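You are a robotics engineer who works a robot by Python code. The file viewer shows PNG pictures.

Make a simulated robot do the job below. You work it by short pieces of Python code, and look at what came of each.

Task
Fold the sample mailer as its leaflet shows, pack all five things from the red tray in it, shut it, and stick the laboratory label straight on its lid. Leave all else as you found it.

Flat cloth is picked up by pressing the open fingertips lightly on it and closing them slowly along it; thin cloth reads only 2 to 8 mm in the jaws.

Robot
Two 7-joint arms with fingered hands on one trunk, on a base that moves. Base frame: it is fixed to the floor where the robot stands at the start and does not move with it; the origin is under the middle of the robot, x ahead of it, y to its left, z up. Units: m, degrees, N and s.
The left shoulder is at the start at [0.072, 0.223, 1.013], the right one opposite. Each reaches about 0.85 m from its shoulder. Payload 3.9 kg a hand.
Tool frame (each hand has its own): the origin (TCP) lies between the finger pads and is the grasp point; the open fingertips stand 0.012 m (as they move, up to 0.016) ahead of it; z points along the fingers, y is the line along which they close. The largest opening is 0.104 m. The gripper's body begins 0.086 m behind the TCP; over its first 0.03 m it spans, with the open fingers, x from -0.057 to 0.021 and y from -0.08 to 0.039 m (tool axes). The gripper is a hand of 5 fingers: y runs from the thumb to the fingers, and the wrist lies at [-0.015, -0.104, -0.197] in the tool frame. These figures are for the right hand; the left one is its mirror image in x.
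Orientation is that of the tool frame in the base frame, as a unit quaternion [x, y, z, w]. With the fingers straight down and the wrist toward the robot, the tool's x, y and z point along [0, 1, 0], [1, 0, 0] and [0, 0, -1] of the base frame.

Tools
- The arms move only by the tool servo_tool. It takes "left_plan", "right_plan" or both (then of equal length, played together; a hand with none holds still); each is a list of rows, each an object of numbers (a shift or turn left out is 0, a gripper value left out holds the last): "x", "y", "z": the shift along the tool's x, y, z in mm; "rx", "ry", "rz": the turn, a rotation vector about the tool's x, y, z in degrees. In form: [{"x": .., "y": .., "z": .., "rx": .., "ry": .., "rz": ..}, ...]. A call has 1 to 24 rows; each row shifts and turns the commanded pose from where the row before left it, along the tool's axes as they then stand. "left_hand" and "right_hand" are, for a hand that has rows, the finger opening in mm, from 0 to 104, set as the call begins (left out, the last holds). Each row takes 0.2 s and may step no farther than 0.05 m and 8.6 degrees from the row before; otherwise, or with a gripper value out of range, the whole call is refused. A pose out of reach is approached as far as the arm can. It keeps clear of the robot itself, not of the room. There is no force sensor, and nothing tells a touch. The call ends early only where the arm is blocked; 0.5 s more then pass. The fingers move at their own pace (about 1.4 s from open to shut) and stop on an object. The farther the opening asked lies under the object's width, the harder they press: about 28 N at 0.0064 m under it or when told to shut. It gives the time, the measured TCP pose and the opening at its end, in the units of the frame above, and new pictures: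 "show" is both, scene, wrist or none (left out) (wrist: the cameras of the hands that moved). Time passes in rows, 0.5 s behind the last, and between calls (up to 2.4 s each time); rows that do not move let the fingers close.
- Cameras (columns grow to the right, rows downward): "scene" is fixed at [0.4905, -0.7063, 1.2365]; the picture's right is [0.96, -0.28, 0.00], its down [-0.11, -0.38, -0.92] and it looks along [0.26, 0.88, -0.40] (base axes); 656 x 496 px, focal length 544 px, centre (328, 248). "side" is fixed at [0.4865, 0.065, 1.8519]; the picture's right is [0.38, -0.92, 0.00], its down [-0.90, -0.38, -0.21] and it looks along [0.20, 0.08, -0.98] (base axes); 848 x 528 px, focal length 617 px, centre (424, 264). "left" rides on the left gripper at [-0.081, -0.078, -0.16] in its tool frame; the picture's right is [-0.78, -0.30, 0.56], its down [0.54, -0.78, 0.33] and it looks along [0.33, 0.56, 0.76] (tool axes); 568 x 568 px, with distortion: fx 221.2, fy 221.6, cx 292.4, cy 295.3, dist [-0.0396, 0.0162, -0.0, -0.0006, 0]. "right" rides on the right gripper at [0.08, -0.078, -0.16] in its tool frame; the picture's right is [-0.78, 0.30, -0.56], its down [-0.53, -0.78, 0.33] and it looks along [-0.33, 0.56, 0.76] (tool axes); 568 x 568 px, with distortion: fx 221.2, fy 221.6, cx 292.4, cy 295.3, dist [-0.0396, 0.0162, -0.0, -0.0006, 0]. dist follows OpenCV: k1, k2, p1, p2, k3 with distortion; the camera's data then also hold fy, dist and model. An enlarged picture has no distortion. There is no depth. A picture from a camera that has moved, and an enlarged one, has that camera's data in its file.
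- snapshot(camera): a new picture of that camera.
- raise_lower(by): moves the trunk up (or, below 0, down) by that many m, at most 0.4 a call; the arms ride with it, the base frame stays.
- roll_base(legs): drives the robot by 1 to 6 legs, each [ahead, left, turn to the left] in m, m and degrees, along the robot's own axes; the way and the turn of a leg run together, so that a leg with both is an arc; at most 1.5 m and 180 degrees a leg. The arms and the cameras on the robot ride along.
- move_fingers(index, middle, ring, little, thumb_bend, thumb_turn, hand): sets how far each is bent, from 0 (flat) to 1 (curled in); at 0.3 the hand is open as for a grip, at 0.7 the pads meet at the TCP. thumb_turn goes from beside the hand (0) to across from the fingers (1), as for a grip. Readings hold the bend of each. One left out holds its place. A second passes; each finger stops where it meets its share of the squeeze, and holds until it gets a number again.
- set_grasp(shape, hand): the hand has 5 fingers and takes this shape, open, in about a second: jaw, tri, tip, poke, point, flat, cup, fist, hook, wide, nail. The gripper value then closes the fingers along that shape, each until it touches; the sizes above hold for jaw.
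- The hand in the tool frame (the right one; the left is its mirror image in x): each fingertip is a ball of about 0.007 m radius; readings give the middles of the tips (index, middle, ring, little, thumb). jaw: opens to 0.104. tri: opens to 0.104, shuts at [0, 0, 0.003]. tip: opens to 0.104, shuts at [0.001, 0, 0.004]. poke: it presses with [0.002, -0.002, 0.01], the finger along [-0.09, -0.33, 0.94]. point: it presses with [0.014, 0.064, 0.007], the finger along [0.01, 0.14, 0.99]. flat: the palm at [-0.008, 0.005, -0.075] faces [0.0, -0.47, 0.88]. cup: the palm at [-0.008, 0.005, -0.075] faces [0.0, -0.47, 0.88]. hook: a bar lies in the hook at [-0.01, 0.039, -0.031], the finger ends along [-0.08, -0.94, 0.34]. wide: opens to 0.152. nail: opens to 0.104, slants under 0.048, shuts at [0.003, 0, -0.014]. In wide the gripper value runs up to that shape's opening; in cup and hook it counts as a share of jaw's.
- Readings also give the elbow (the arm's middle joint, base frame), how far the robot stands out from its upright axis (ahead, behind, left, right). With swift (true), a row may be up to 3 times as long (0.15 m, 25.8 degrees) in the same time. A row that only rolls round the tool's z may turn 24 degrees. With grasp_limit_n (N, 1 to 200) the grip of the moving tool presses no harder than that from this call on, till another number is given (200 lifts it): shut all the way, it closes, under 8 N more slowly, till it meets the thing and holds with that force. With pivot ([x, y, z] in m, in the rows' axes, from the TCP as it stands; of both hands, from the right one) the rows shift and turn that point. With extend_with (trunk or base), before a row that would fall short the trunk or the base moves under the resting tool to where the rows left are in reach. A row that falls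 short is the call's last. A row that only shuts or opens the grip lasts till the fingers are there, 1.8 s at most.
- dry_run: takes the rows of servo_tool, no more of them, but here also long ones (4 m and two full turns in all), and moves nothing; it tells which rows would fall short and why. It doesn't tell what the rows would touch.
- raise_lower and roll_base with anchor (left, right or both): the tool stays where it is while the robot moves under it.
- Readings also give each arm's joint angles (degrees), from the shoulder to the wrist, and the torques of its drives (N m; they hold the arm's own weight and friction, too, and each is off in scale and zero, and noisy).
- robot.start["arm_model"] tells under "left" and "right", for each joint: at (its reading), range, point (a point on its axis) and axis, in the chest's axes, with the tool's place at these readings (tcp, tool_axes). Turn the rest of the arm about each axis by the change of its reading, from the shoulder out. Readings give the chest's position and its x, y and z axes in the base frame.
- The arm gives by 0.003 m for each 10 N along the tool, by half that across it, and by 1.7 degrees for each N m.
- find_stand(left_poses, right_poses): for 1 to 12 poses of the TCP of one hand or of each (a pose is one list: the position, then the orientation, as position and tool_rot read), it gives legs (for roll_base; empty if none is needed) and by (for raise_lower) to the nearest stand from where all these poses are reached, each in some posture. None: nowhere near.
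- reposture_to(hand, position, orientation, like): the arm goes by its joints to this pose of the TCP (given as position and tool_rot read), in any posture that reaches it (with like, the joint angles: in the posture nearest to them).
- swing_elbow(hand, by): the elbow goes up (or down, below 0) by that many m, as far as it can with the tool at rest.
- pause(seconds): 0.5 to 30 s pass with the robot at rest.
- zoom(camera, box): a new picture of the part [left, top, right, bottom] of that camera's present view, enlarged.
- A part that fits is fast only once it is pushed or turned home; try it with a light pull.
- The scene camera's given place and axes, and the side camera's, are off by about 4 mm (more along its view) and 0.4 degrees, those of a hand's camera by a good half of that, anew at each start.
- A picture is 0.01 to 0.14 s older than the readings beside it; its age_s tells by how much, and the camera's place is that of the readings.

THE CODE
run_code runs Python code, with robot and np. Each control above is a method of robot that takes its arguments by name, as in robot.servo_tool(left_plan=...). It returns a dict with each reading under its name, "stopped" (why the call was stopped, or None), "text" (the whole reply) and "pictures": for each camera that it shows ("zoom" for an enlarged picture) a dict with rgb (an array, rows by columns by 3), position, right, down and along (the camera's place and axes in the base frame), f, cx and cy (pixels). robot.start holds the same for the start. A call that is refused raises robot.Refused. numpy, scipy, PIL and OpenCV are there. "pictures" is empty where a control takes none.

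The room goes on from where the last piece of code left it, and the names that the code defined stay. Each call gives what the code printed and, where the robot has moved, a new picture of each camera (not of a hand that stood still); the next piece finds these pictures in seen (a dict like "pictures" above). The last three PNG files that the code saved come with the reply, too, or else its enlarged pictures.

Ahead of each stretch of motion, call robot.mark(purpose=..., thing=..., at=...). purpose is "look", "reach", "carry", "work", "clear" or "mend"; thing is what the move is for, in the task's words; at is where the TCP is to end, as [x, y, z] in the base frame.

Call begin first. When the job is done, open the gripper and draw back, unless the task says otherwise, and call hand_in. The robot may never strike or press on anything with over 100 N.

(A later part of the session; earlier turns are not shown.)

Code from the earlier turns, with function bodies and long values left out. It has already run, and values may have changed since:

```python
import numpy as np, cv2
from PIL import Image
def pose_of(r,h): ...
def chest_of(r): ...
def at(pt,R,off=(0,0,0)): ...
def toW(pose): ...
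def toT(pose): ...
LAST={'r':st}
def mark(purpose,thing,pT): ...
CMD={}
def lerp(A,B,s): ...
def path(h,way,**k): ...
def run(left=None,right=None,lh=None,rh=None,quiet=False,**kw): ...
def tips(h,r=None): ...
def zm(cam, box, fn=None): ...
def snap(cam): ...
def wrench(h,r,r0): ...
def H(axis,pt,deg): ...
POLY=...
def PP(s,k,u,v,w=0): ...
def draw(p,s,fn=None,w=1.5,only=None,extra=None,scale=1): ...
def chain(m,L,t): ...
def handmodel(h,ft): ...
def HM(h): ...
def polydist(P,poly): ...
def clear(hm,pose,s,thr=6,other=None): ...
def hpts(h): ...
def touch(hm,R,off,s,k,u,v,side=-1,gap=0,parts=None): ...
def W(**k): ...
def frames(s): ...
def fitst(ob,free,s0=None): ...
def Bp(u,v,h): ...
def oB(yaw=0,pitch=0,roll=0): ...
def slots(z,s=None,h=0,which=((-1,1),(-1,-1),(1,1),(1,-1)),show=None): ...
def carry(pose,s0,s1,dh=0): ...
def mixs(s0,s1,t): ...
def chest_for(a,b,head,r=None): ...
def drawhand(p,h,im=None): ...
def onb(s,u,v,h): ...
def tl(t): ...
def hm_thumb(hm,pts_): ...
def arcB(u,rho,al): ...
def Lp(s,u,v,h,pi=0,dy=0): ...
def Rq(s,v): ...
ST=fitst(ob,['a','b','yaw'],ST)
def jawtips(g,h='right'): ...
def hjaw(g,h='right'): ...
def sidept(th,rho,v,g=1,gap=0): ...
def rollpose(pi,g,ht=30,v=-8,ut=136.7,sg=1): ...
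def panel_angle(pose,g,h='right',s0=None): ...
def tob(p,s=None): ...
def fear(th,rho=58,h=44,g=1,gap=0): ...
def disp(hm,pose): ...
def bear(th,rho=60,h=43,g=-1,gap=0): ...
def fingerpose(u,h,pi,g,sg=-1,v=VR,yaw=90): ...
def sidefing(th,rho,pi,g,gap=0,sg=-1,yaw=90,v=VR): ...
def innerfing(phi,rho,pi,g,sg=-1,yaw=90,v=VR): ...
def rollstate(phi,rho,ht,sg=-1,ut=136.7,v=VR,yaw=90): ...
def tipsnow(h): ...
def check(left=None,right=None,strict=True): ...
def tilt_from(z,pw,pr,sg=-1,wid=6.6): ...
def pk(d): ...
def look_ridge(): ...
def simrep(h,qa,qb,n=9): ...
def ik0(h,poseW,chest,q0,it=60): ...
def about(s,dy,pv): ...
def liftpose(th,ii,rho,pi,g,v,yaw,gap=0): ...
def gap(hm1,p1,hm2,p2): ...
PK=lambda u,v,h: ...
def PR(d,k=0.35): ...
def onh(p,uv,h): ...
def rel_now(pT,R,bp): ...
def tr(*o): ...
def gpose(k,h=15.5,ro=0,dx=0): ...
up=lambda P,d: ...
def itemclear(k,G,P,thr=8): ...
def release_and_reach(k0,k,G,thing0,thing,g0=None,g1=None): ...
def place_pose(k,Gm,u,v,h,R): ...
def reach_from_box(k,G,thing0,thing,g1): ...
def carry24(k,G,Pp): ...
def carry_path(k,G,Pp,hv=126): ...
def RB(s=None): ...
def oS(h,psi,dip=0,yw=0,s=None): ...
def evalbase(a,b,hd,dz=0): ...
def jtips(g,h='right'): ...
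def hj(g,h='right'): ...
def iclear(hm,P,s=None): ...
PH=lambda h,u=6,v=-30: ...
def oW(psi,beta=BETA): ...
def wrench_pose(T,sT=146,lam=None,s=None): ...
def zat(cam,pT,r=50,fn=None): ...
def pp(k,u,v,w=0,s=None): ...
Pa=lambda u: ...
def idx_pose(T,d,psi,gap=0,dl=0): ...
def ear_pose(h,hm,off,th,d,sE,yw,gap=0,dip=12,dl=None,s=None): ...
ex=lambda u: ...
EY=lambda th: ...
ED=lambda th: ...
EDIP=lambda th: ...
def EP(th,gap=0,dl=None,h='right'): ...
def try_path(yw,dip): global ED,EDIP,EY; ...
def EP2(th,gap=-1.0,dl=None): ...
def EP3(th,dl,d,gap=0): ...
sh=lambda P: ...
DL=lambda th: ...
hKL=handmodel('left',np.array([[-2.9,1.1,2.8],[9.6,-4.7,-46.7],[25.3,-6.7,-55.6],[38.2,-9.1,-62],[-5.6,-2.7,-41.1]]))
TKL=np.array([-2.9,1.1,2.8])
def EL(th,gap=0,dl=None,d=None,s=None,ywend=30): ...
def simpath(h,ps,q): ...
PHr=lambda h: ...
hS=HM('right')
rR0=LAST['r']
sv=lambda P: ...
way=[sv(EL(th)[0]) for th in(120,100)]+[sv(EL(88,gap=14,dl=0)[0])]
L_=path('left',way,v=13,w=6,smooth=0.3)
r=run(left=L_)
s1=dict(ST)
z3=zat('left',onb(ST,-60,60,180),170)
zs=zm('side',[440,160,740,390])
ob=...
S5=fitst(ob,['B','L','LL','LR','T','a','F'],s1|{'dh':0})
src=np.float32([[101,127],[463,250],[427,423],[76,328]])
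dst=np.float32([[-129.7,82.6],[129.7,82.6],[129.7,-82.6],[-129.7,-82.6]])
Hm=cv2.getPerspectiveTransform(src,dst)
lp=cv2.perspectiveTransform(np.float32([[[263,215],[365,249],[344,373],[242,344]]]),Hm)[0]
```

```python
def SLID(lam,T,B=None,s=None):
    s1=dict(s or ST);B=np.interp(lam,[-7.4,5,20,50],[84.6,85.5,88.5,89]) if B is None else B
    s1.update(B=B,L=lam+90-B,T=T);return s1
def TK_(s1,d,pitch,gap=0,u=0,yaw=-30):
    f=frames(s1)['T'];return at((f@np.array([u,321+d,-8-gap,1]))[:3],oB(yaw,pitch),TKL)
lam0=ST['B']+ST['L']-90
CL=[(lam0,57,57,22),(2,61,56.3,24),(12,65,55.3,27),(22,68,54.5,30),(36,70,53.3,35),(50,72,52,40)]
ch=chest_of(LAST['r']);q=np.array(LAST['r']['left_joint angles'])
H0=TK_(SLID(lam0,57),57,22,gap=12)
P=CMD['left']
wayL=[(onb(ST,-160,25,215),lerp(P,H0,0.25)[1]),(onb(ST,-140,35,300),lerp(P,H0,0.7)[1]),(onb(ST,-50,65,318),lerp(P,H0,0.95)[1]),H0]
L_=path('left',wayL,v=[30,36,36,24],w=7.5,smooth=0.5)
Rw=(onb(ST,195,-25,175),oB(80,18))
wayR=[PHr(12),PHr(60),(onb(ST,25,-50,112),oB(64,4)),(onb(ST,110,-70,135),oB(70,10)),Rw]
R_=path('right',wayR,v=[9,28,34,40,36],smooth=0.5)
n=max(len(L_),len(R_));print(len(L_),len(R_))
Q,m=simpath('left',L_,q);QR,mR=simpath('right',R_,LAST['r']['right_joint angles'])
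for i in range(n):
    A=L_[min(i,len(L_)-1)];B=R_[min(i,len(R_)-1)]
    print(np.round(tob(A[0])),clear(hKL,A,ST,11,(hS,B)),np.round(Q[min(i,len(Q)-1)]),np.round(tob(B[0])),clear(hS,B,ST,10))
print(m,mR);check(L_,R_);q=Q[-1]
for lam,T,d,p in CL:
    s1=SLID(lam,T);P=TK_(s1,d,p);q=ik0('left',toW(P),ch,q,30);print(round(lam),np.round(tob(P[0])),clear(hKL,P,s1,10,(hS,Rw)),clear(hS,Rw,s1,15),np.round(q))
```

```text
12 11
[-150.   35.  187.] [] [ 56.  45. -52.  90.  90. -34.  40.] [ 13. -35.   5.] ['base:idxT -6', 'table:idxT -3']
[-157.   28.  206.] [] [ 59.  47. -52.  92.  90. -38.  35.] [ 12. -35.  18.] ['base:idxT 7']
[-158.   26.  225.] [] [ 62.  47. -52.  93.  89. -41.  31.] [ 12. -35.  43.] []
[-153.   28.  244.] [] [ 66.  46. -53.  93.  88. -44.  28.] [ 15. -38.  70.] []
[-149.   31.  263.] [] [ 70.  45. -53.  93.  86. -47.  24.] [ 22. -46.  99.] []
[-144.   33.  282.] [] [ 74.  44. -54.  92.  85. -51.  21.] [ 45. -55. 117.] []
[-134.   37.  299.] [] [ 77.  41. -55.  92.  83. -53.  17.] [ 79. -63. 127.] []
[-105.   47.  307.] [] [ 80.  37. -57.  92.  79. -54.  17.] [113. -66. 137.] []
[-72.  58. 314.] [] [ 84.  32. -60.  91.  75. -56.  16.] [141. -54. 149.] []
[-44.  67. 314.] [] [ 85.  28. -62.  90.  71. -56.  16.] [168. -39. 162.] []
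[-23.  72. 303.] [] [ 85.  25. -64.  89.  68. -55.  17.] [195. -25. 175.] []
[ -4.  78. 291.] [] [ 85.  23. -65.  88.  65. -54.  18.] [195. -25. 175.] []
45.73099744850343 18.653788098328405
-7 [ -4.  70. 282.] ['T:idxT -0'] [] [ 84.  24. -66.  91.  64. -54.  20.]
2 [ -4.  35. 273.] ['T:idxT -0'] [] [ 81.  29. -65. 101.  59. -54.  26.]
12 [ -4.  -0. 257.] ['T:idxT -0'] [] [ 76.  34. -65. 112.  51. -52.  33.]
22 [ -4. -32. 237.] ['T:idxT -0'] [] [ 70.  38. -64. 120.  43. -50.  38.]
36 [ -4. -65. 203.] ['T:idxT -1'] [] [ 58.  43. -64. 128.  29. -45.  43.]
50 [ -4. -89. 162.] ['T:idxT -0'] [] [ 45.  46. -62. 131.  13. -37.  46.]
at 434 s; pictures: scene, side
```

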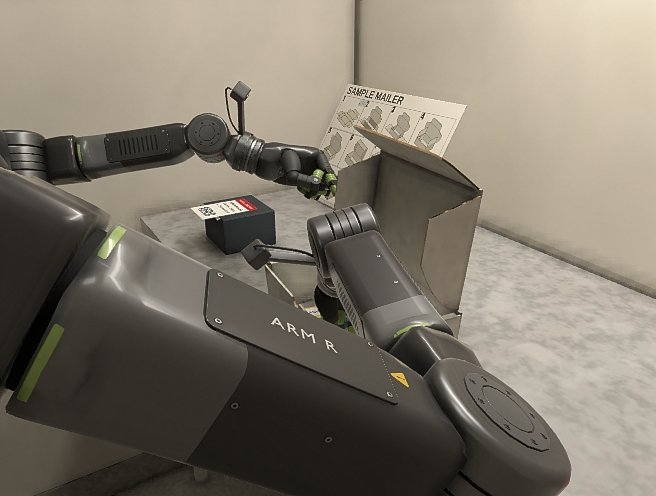

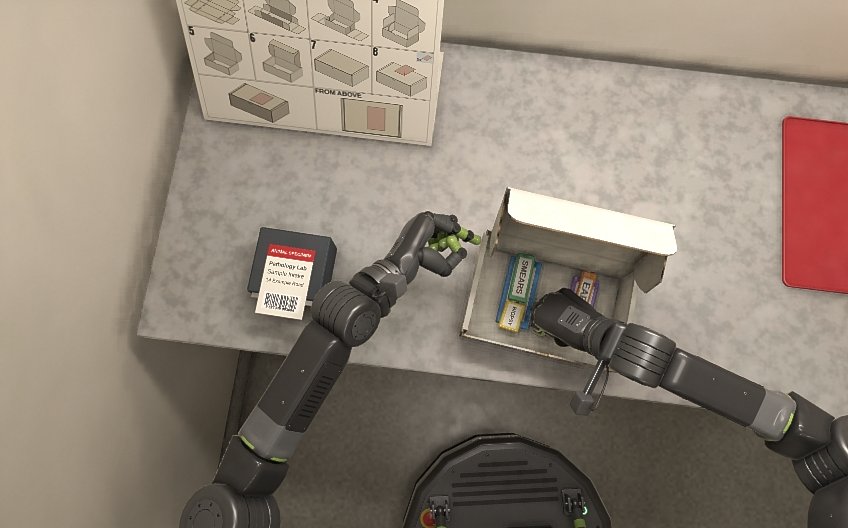

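```python
mark('reach','tuck flap of the lid',H0[0])
r=run(L_,R_)
pr=snap('right');zR=zm('right',[130,130,420,420]);draw(zR,ST,'a.png',only=['L','T','LR','LL','B','F'])
zc=zm('scene',[250,80,560,410]);draw(zc,ST,'b.png',only=['L','T','LR','LL','F','B'])
z3=zat('left',onb(ST,0,70,272),110);draw(z3,ST,'c.png',only=['L','T']);
```

```text
t 437.2 stopped: None
left [-37.5 210.  290.7] [-36.7  21.9  -0.2]  meas-cmd [-0.5 -3.3 -0.5] rot [-0.2 -0.1  0. ] fk-meas [ 2.  -2.2  1.2] open 0.0001 
   q [84.8, 23.6, -65.0, 90.1, 65.0, -55.1, 19.1] tq [17.88, 0.05, 7.95, 0.78, -0.18, 0.95, 0.02] elbow [-366. -102.  327.]
right [148.3  87.1 175.1] [73.3 17.8  0.1]  meas-cmd [ 0.2 -0.9  0.1] rot [-0.1 -0.1 -0.1] fk-meas [ 0.  -2.7 -0. ] open 0.0 
   q [51.0, 70.6, -46.6, 116.3, 105.5, -49.0, -31.4] tq [12.11, 6.17, 5.11, 1.12, 0.57, 0.91, -0.1] elbow [ 520. -156.  290.]
at 439 s; pictures: scene, right, left, side, a.png, b.png, c.png
```

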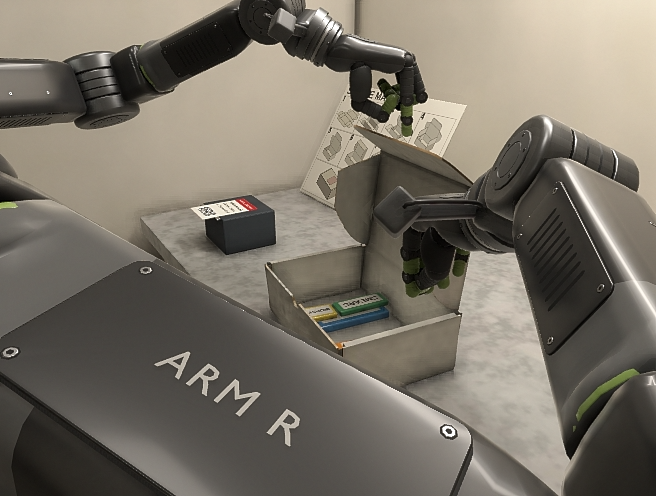

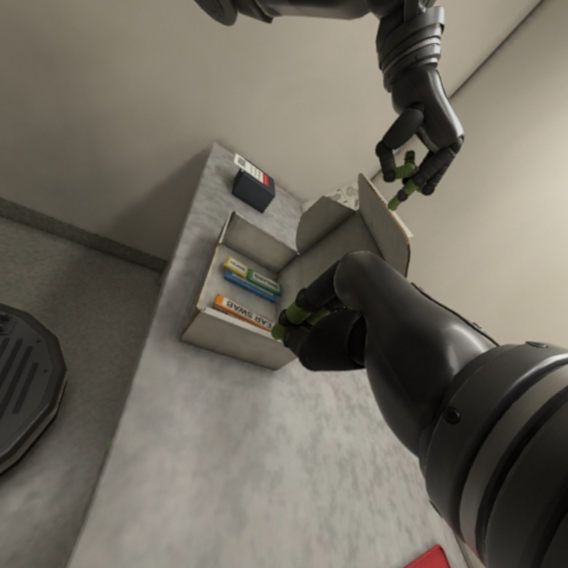

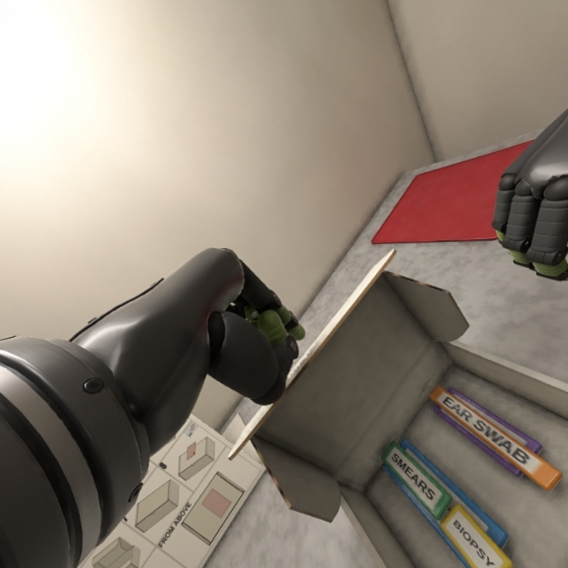

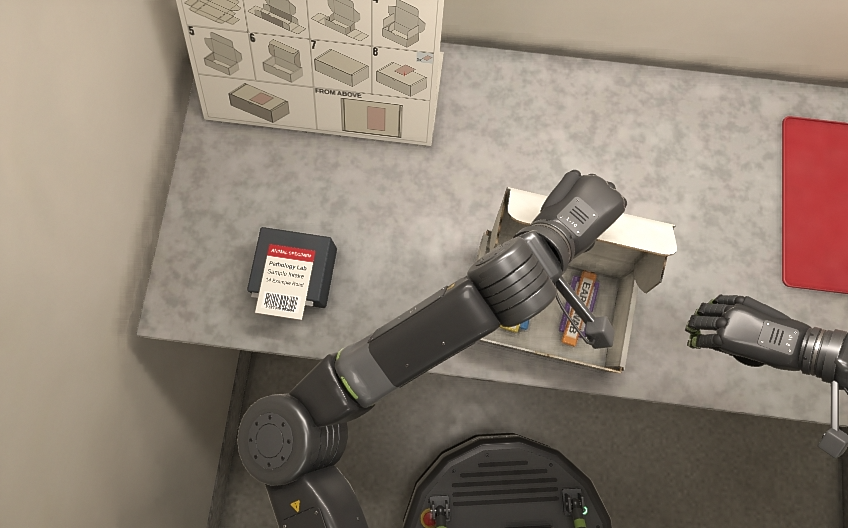

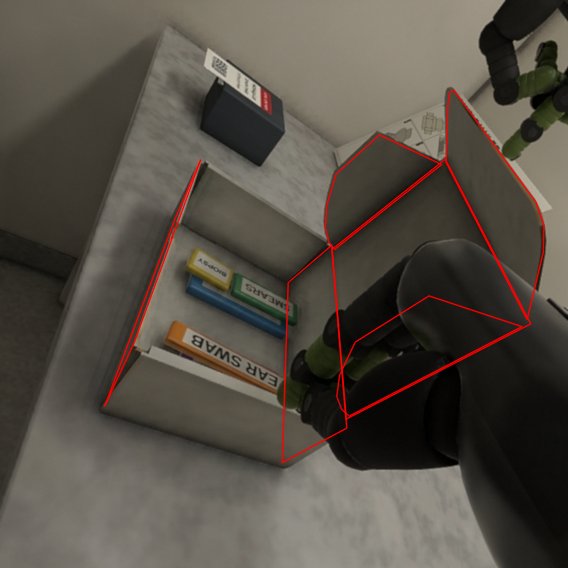

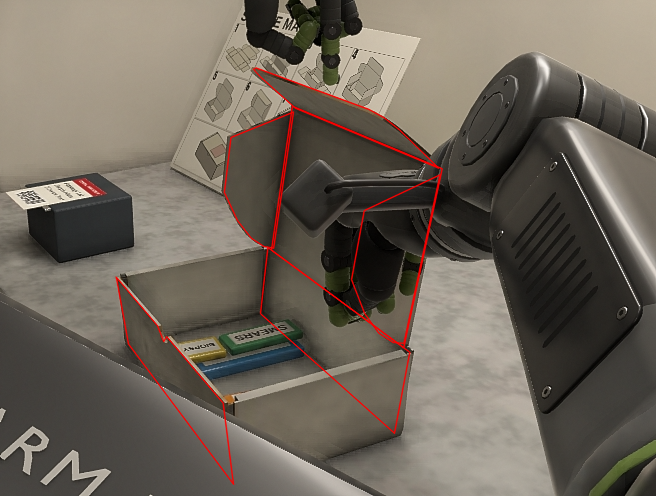

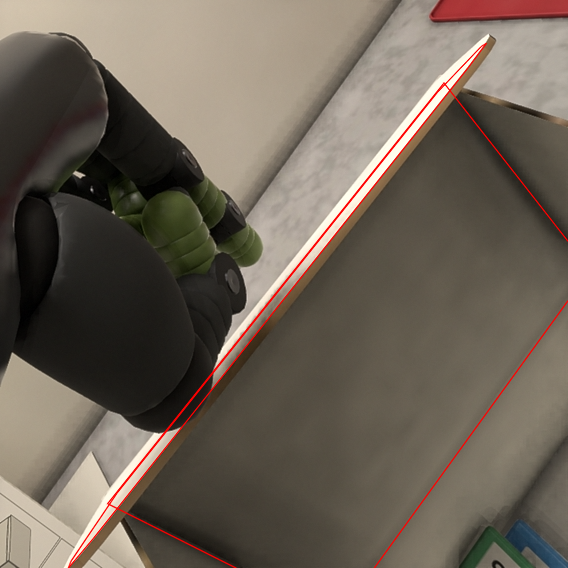

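```python
for k in ['L','T','LL','LR','F','SL','GL','IL','B','FL']: print(k,POLY[k])
print(CL)
sc=snap('scene');sd=snap('side');lf=snap('left');rt=snap('right')
a=draw(sc,ST,None,only=['L','T','LL','LR','F','SL','SR'],scale=1.5);Image.fromarray(a).save('a.png')
a=draw(sd,ST,None,only=['L','T','LL','LR','F','SL','SR'],scale=1.5);Image.fromarray(a).save('b.png')
Image.fromarray(np.hstack([lf['rgb'],rt['rgb']])).save('c.png')
```

```text
L [(-117, 162), (117, 162), (117, 320.6), (-117, 320.6)]
T [(-112, 321), (112, 321), (112, 376), (106, 390), (92, 396), (-92, 396), (-106, 390), (-112, 376)]
LL [(-117, 165), (-130, 168), (-148, 179), (-168, 200), (-188.2, 231.8), (-188.2, 289), (-117, 315)]
LR [(117, 165), (130, 168), (148, 179), (168, 200), (188.2, 231.8), (188.2, 289), (117, 315)]
F [(-125.3, -81), (-125.3, -162), (-11, -162), (0, -151), (11, -162), (125.3, -162), (125.3, -81)]
SL [(-128, -82.6), (-209.4, -82.6), (-209.4, 82.6), (-128, 82.6)]
GL [(-209.4, -78.5), (-216, -78.5), (-216, 78.5), (-209.4, 78.5)]
IL [(-216, -78.5), (-294.3, -75.4), (-294.3, 75.4), (-216, 78.5)]
B [(-125.3, 81), (125.3, 81), (125.3, 162), (-125.3, 162)]
FL [(-125, -85), (-198, -85), (-201.6, -89), (-201.6, -144), (-177, -156), (-125, -160)]
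[(np.float64(-7.317219919270968), 57, 57, 22), (2, 61, 56.3, 24), (12, 65, 55.3, 27), (22, 68, 54.5, 30), (36, 70, 53.3, 35), (50, 72, 52, 40)]
at 442 s; pictures: a.png, b.png, c.png
```

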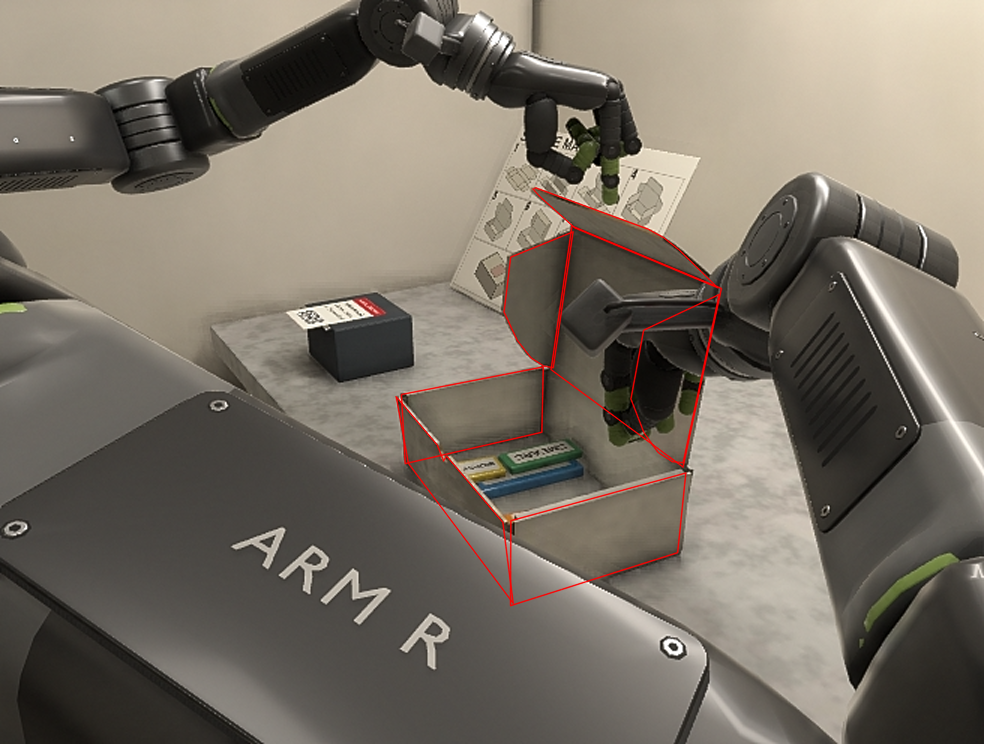

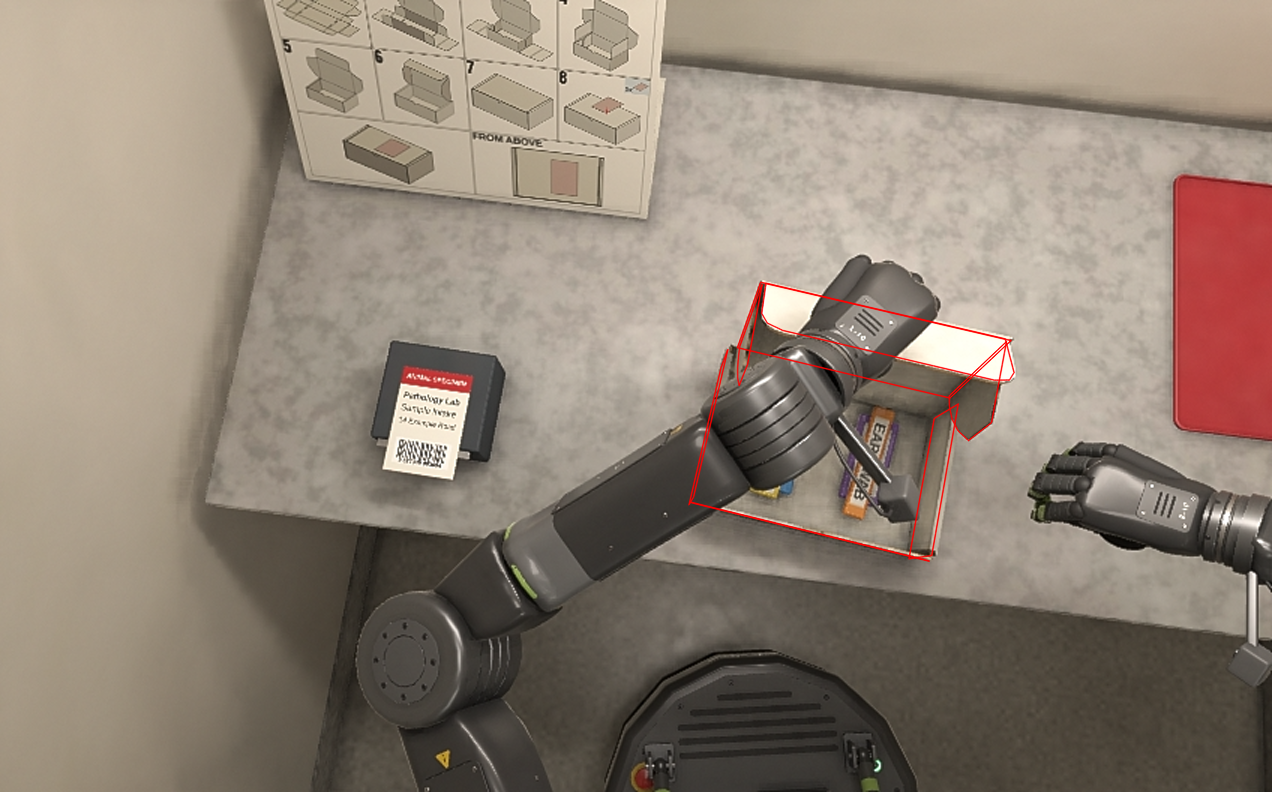

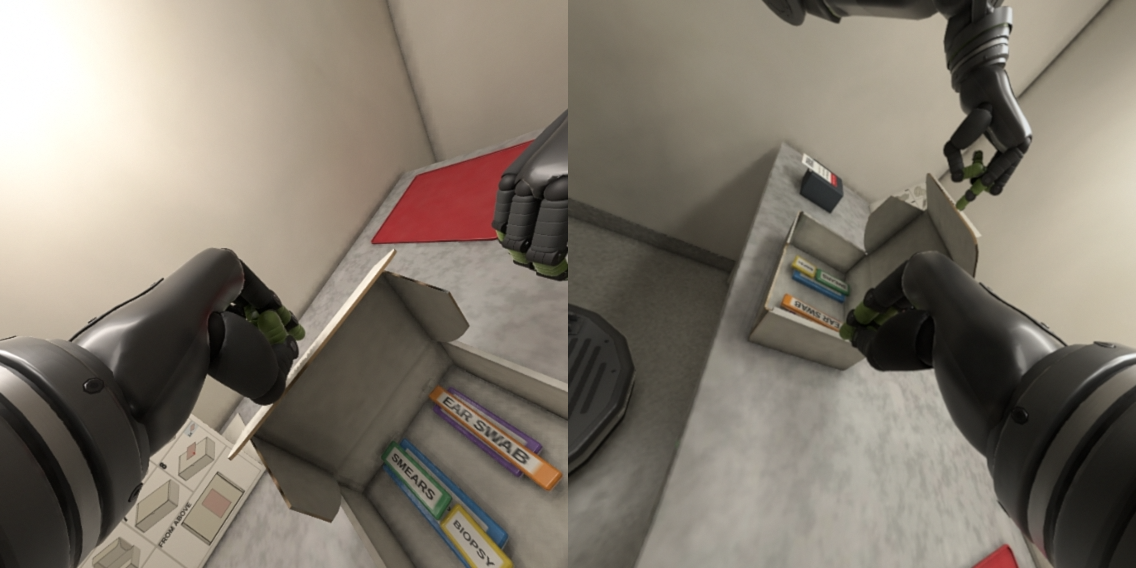

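```python
PS=[TK_(SLID(l,T),d,p) for l,T,d,p in CL]
for P_,c in zip(PS,CL): print(np.round(tob(P_[0]),1),clear(hKL,P_,SLID(c[0],c[1]),6))
ps=path('left',PS[:4],v=9,w=4)
print(len(ps));check(left=ps)
r00=LAST['r']
mark('work','mailer lid: fold it shut',PS[3][0])
r=run(left=ps)
print(wrench('left',r,r00))
```

```text
[ -3.5  70.2 282. ] ['T:idxT -0']
[ -3.6  35.2 272.9] ['T:idxT -0']
[ -3.6  -0.3 257.1] ['T:idxT -0']
[ -3.7 -31.6 236.8] ['T:idxT -0']
[ -3.8 -64.9 202.8] ['T:idxT -1']
[ -3.8 -88.6 162.4] ['T:idxT -0']
14
t 447.6 stopped: None
left [-48.3 101.9 236. ] [-36.6  29.9   0. ]  meas-cmd [ 1.7 -2.7 -0.8] rot [-0.1  0.   0. ] fk-meas [-0.6 -1.1  2.6] open 0.0001 
   q [69.4, 38.8, -63.9, 121.4, 43.4, -50.8, 37.9] tq [14.2, 1.09, 6.51, 1.23, -0.22, 0.55, 0.02] elbow [-431. -172.  264.]
[-2.  -3.6 -4.5]
at 448 s; pictures: scene, left, side
```

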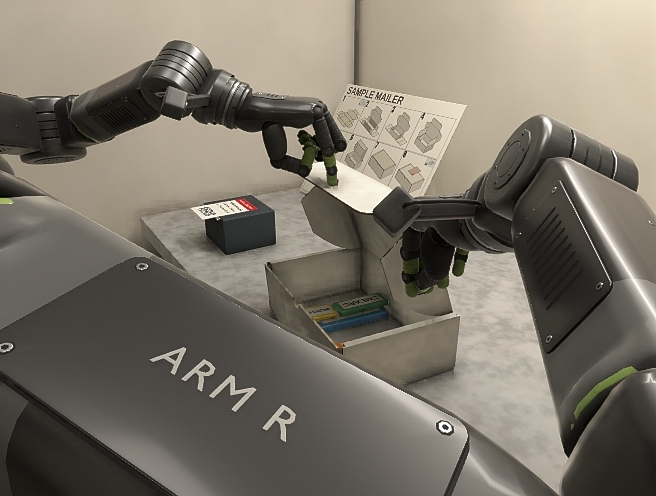

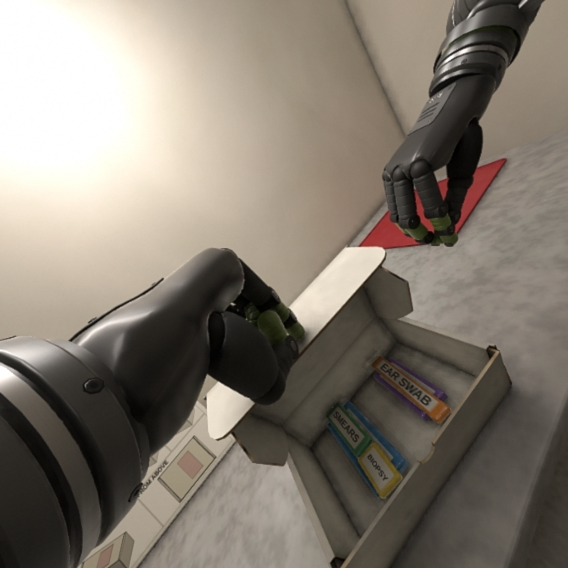

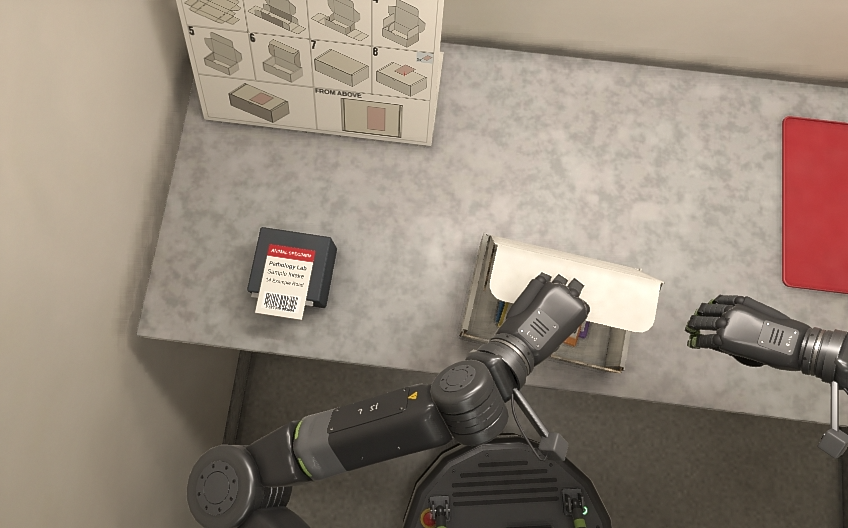

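```python
s1=SLID(22,68)
sc=snap('scene');sd=snap('side');lf=snap('left');rt=snap('right')
z1=zm('left',[330,230,470,370]);z2=zm('left',[190,370,330,510]);z3=zm('scene',[340,190,470,320]);z4=zm('scene',[255,150,385,280])
def rs_(im,n=560): return cv2.resize(im,(n,n),interpolation=cv2.INTER_AREA)
ON=['L','T','LL','LR','F','SL','SR','GL','GR','B']
Image.fromarray(np.vstack([np.hstack([rs_(z1['rgb']),rs_(z2['rgb'])]),np.hstack([rs_(z3['rgb']),rs_(z4['rgb'])])])).save('a.png')
Image.fromarray(np.vstack([np.hstack([rs_(draw(z,s1,only=ON)) for z in(z1,z2)]),np.hstack([rs_(draw(z,s1,only=ON)) for z in(z3,z4)])])).save('b.png')
z5=zm('right',[150,170,430,450]);z6=zm('side',[450,200,680,400])
Image.fromarray(np.hstack([rs_(draw(z5,s1,only=ON),700),cv2.resize(draw(z6,s1,only=ON),(805,700))])).save('c.png')
```

```text
at 454 s; pictures: a.png, b.png, c.png
```

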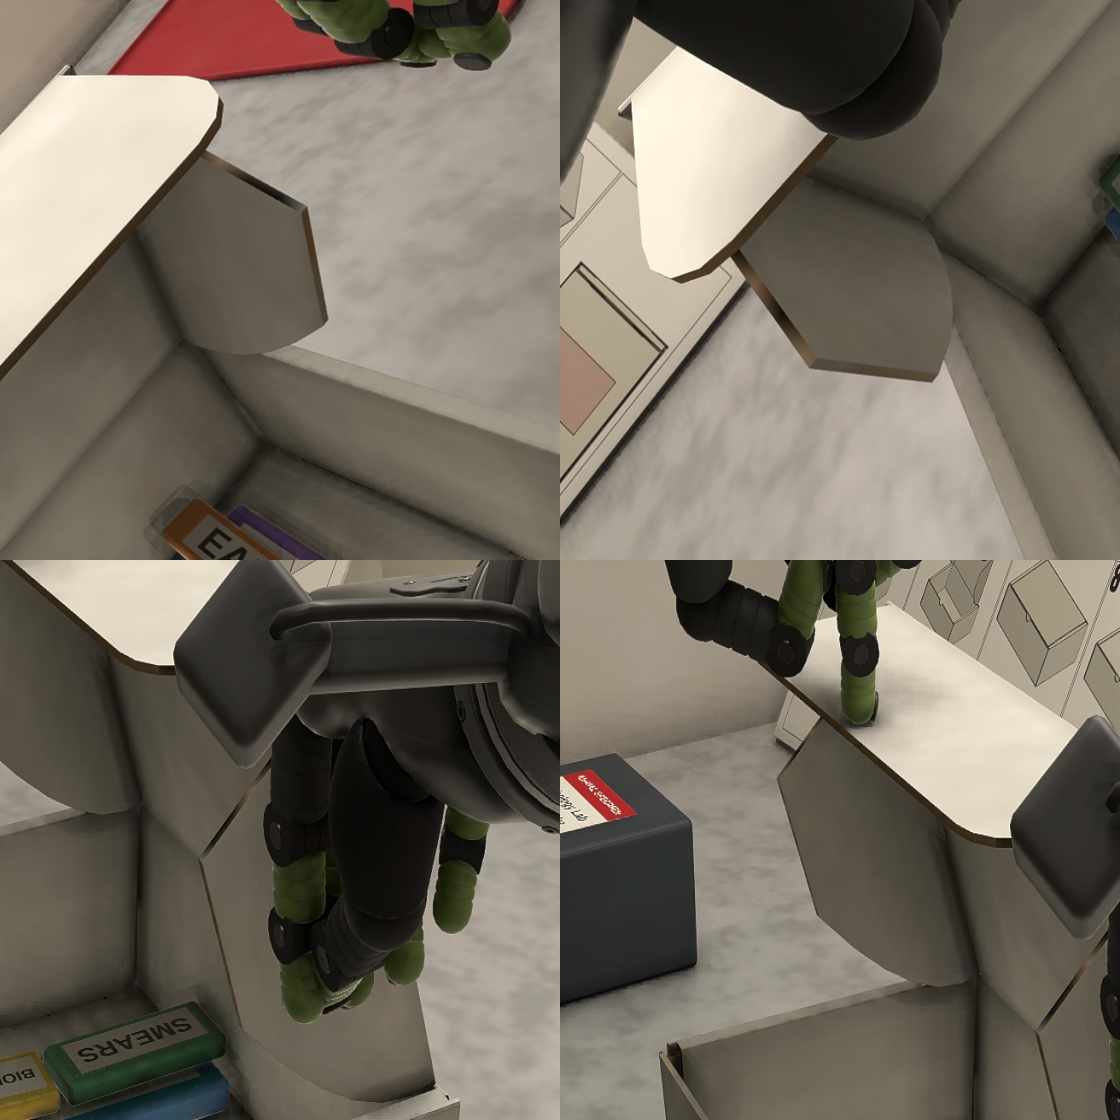

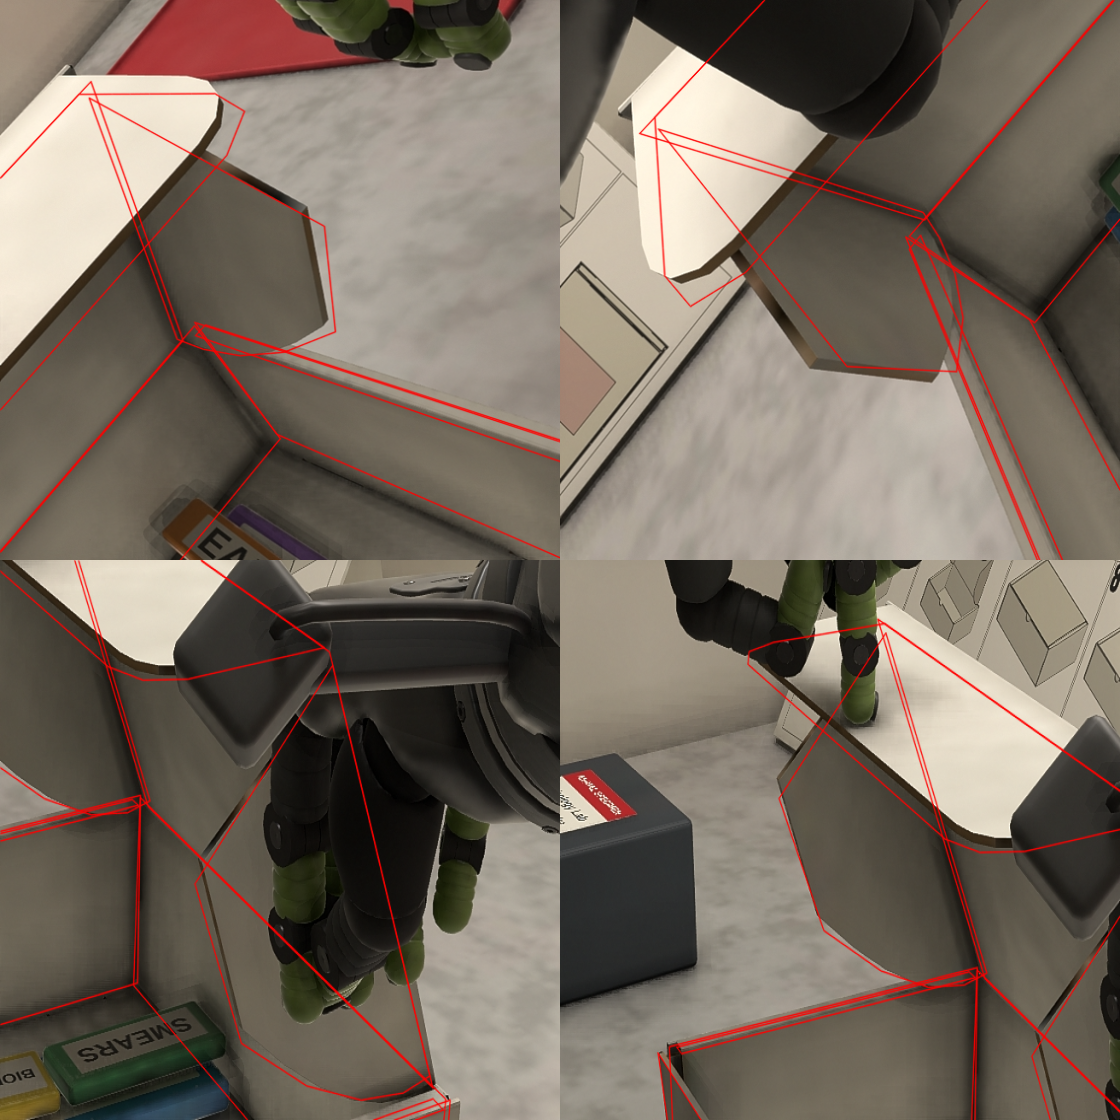

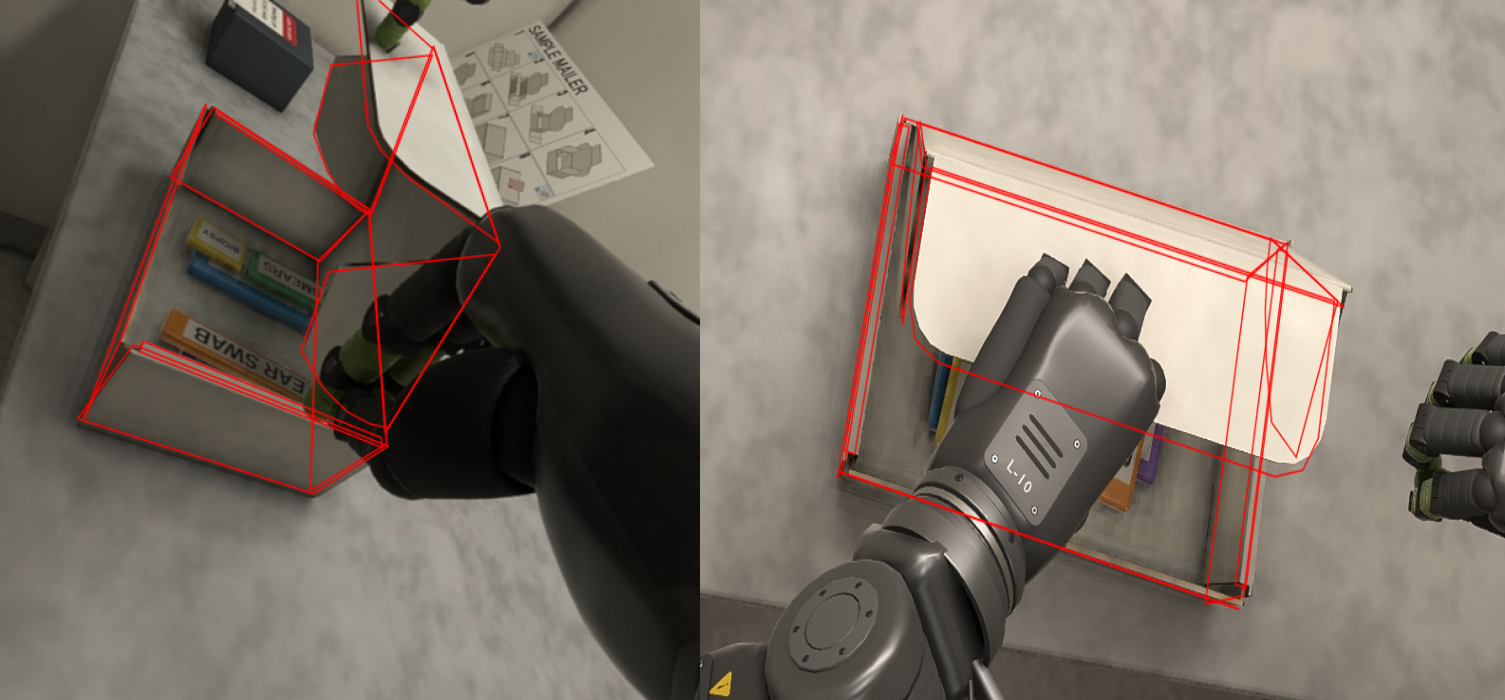

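```python
def sc_(z,uv,n=560): k=z['rgb'].shape[0]/n;return (uv[0]*k,uv[1]*k)
ob=[(z1,sc_(z1,(304,208)),'LR',(188.2,289,0)),(z1,sc_(z1,(325,318)),'LR',(188.2,231.8,0)),(z1,sc_(z1,(68,68)),'L',(117,320.6,0)),
    (z2,sc_(z2,(252,364)),'LL',(-188.2,289,0)),(z2,sc_(z2,(374,378)),'LL',(-188.2,231.8,0)),(z2,sc_(z2,(62,108)),'L',(-117,320.6,0)),
    (z2,sc_(z2,(122,280)),'T',(-92,396,0)),(z1,sc_(z1,(220,128)),'T',(92,396,0)),
    (z4,sc_(z4,(217,218)),'LL',(-188.2,289,0)),(z4,sc_(z4,(258,355)),'LL',(-188.2,231.8,0)),(z4,sc_(z4,(330,43)),'L',(-117,320.6,-1.5)),
    (z3,sc_(z3,(203,300)),'LR',(188.2,289,0)),(z3,sc_(z3,(244,470)),'LR',(188.2,231.8,0)),
    (z6,((1350-700)*z6['rgb'].shape[1]/805,290*z6['rgb'].shape[0]/700),'L',(117,320.6,0)),(z6,((932-700)*z6['rgb'].shape[1]/805,153*z6['rgb'].shape[0]/700),'L',(-117,320.6,0))]
s2=fitst(ob,['B','L','T','LL','LR'],s1)
print('lam',s2['B']+s2['L']-90)
tp=tipsnow('left');f=frames(s2)['T'];print((tp[0]-f[:3,3])@f[:3,:3]-[0,321,0])
Image.fromarray(np.vstack([np.hstack([rs_(draw(z,s2,only=ON)) for z in(z1,z2)]),np.hstack([rs_(draw(z,s2,only=ON)) for z in(z3,z4)])])).save('b.png')
```

```text
{'B': 100.8, 'L': 3.9, 'T': 74.2, 'LL': 94.5, 'LR': 92.2} res mm [ 1.4  8.6  2.1  0.6  7.9  2.5 10.7  4.  20.4 21.1 35.7  9.9  9.6  2.7
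  4.4]
lam 14.733715968660718
[-2.74365217 65.42753093 -0.45008555]
at 456 s; pictures: scene, side, b.png
```

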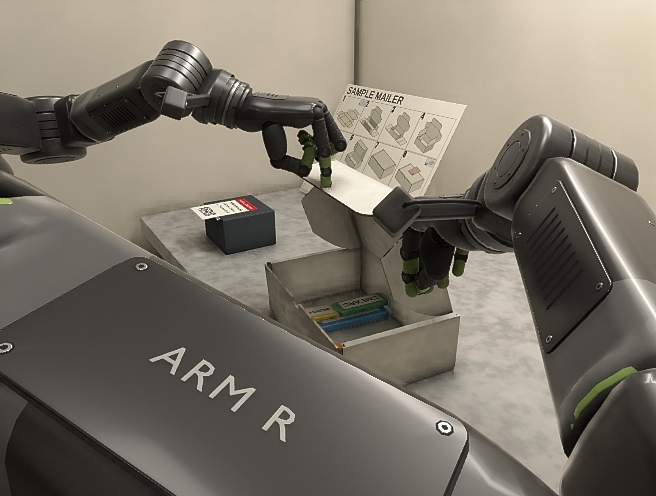

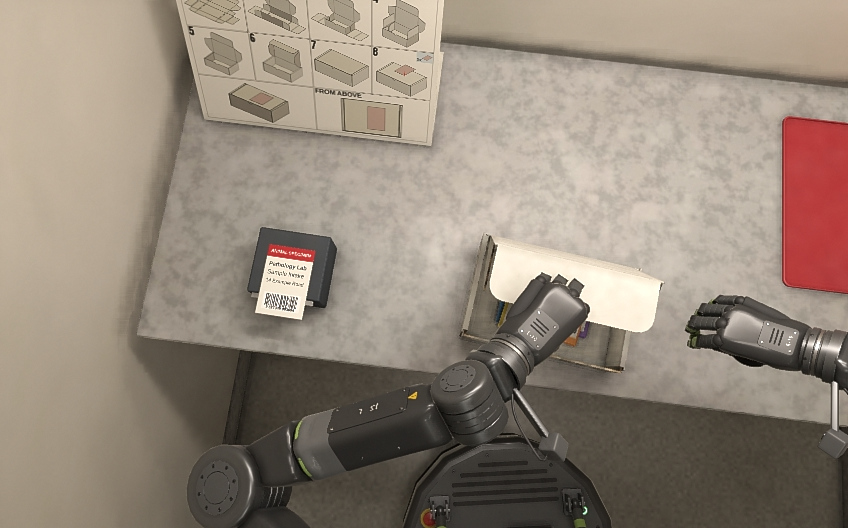

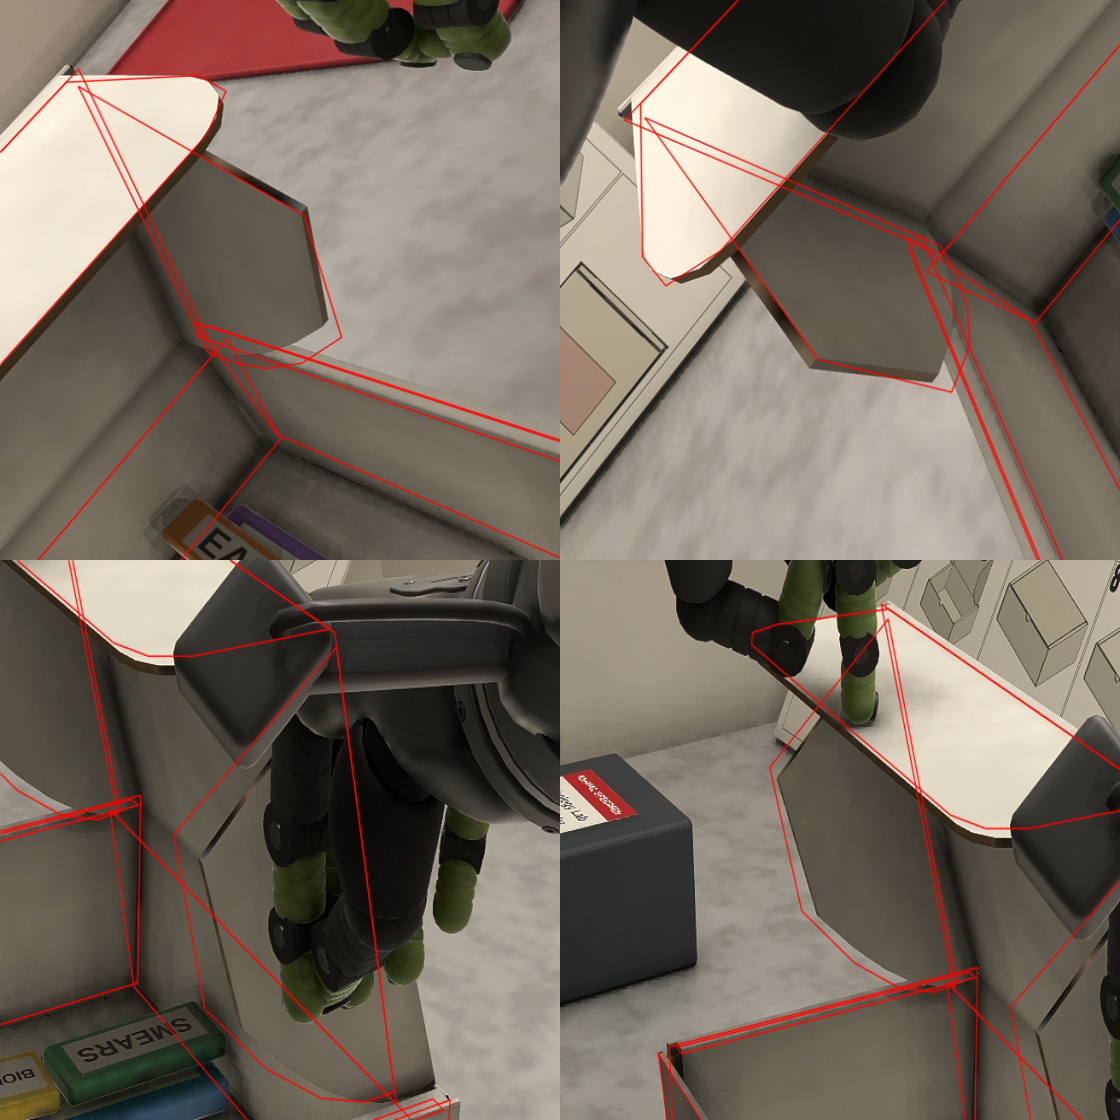

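```python
print(z1['rgb'].shape,z3['rgb'].shape,z6['rgb'].shape)
def sc_(z,uv,n=560): return (uv[0]*z['rgb'].shape[1]/n,uv[1]*z['rgb'].shape[0]/n)
ob=[(z1,sc_(z1,(304,208)),'LR',(188.2,289,0)),(z1,sc_(z1,(325,318)),'LR',(188.2,231.8,0)),(z1,sc_(z1,(68,68)),'L',(117,320.6,0)),
    (z2,sc_(z2,(252,364)),'LL',(-188.2,289,0)),(z2,sc_(z2,(374,378)),'LL',(-188.2,231.8,0)),(z2,sc_(z2,(62,108)),'L',(-117,320.6,0)),
    (z1,sc_(z1,(220,128)),'T',(92,396,0)),
    (z4,sc_(z4,(217,218)),'LL',(-188.2,289,0)),(z4,sc_(z4,(258,355)),'LL',(-188.2,231.8,0)),(z4,sc_(z4,(330,43)),'L',(-117,320.6,-1.5)),
    (z3,sc_(z3,(203,300)),'LR',(188.2,289,0)),(z3,sc_(z3,(244,470)),'LR',(188.2,231.8,0)),
    (z6,((1350-700)*z6['rgb'].shape[1]/805,290*z6['rgb'].shape[0]/700),'L',(117,320.6,0)),(z6,((932-700)*z6['rgb'].shape[1]/805,153*z6['rgb'].shape[0]/700),'L',(-117,320.6,0))]
s2=fitst(ob,['B','L','T','LL','LR'],s1)
print('lam',s2['B']+s2['L']-90)
tp=tipsnow('left');f=frames(s2)['T'];print(np.round((tp-f[:3,3])@f[:3,:3]-[0,321,0],1))
r=LAST['r'];print(np.round(np.array(r['left_fingertips'])*1000,1));print(np.round((tp-toT(pose_of(r,'left'))[0])@toT(pose_of(r,'left'))[1],1))
za=zat('scene',tp[0],40);zb=zat('right',tp[0],60)
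Image.fromarray(np.hstack([cv2.resize(draw(za,s2,only=ON,extra=tp),(740,560)),rs_(draw(zb,s2,only=ON,extra=tp))])).save('a.png')
```

```text
(568, 568, 3) (496, 656, 3) (528, 848, 3)
{'B': 90.3, 'L': 18.5, 'T': 69.7, 'LL': 91.1, 'LR': 87.4} res mm [1.1 2.1 1.8 0.3 0.7 2.2 6.4 1.2 0.6 1.8 0.4 1.1 1.5 4.3]
lam 18.884321636933606
[[ -2.7  69.2  -1.9]
 [-24.   83.1 -43.6]
 [-41.8  80.4 -48.6]
 [-54.6  78.6 -53.7]
 [ -9.3  86.2 -38.5]]
[[ -2.4   0.4   2.4]
 [  9.6  -4.7 -46.7]
 [ 25.3  -6.7 -55.6]
 [ 38.2  -9.1 -62. ]
 [ -5.6  -2.7 -41.1]]
[[ -2.1  -6.2  -0.7]
 [  9.8  -4.1 -48. ]
 [ 26.6  -7.3 -55.5]
 [ 38.7  -8.8 -62.2]
 [ -4.5  -2.7 -41.4]]
at 459 s; pictures: scene, side, a.png
```

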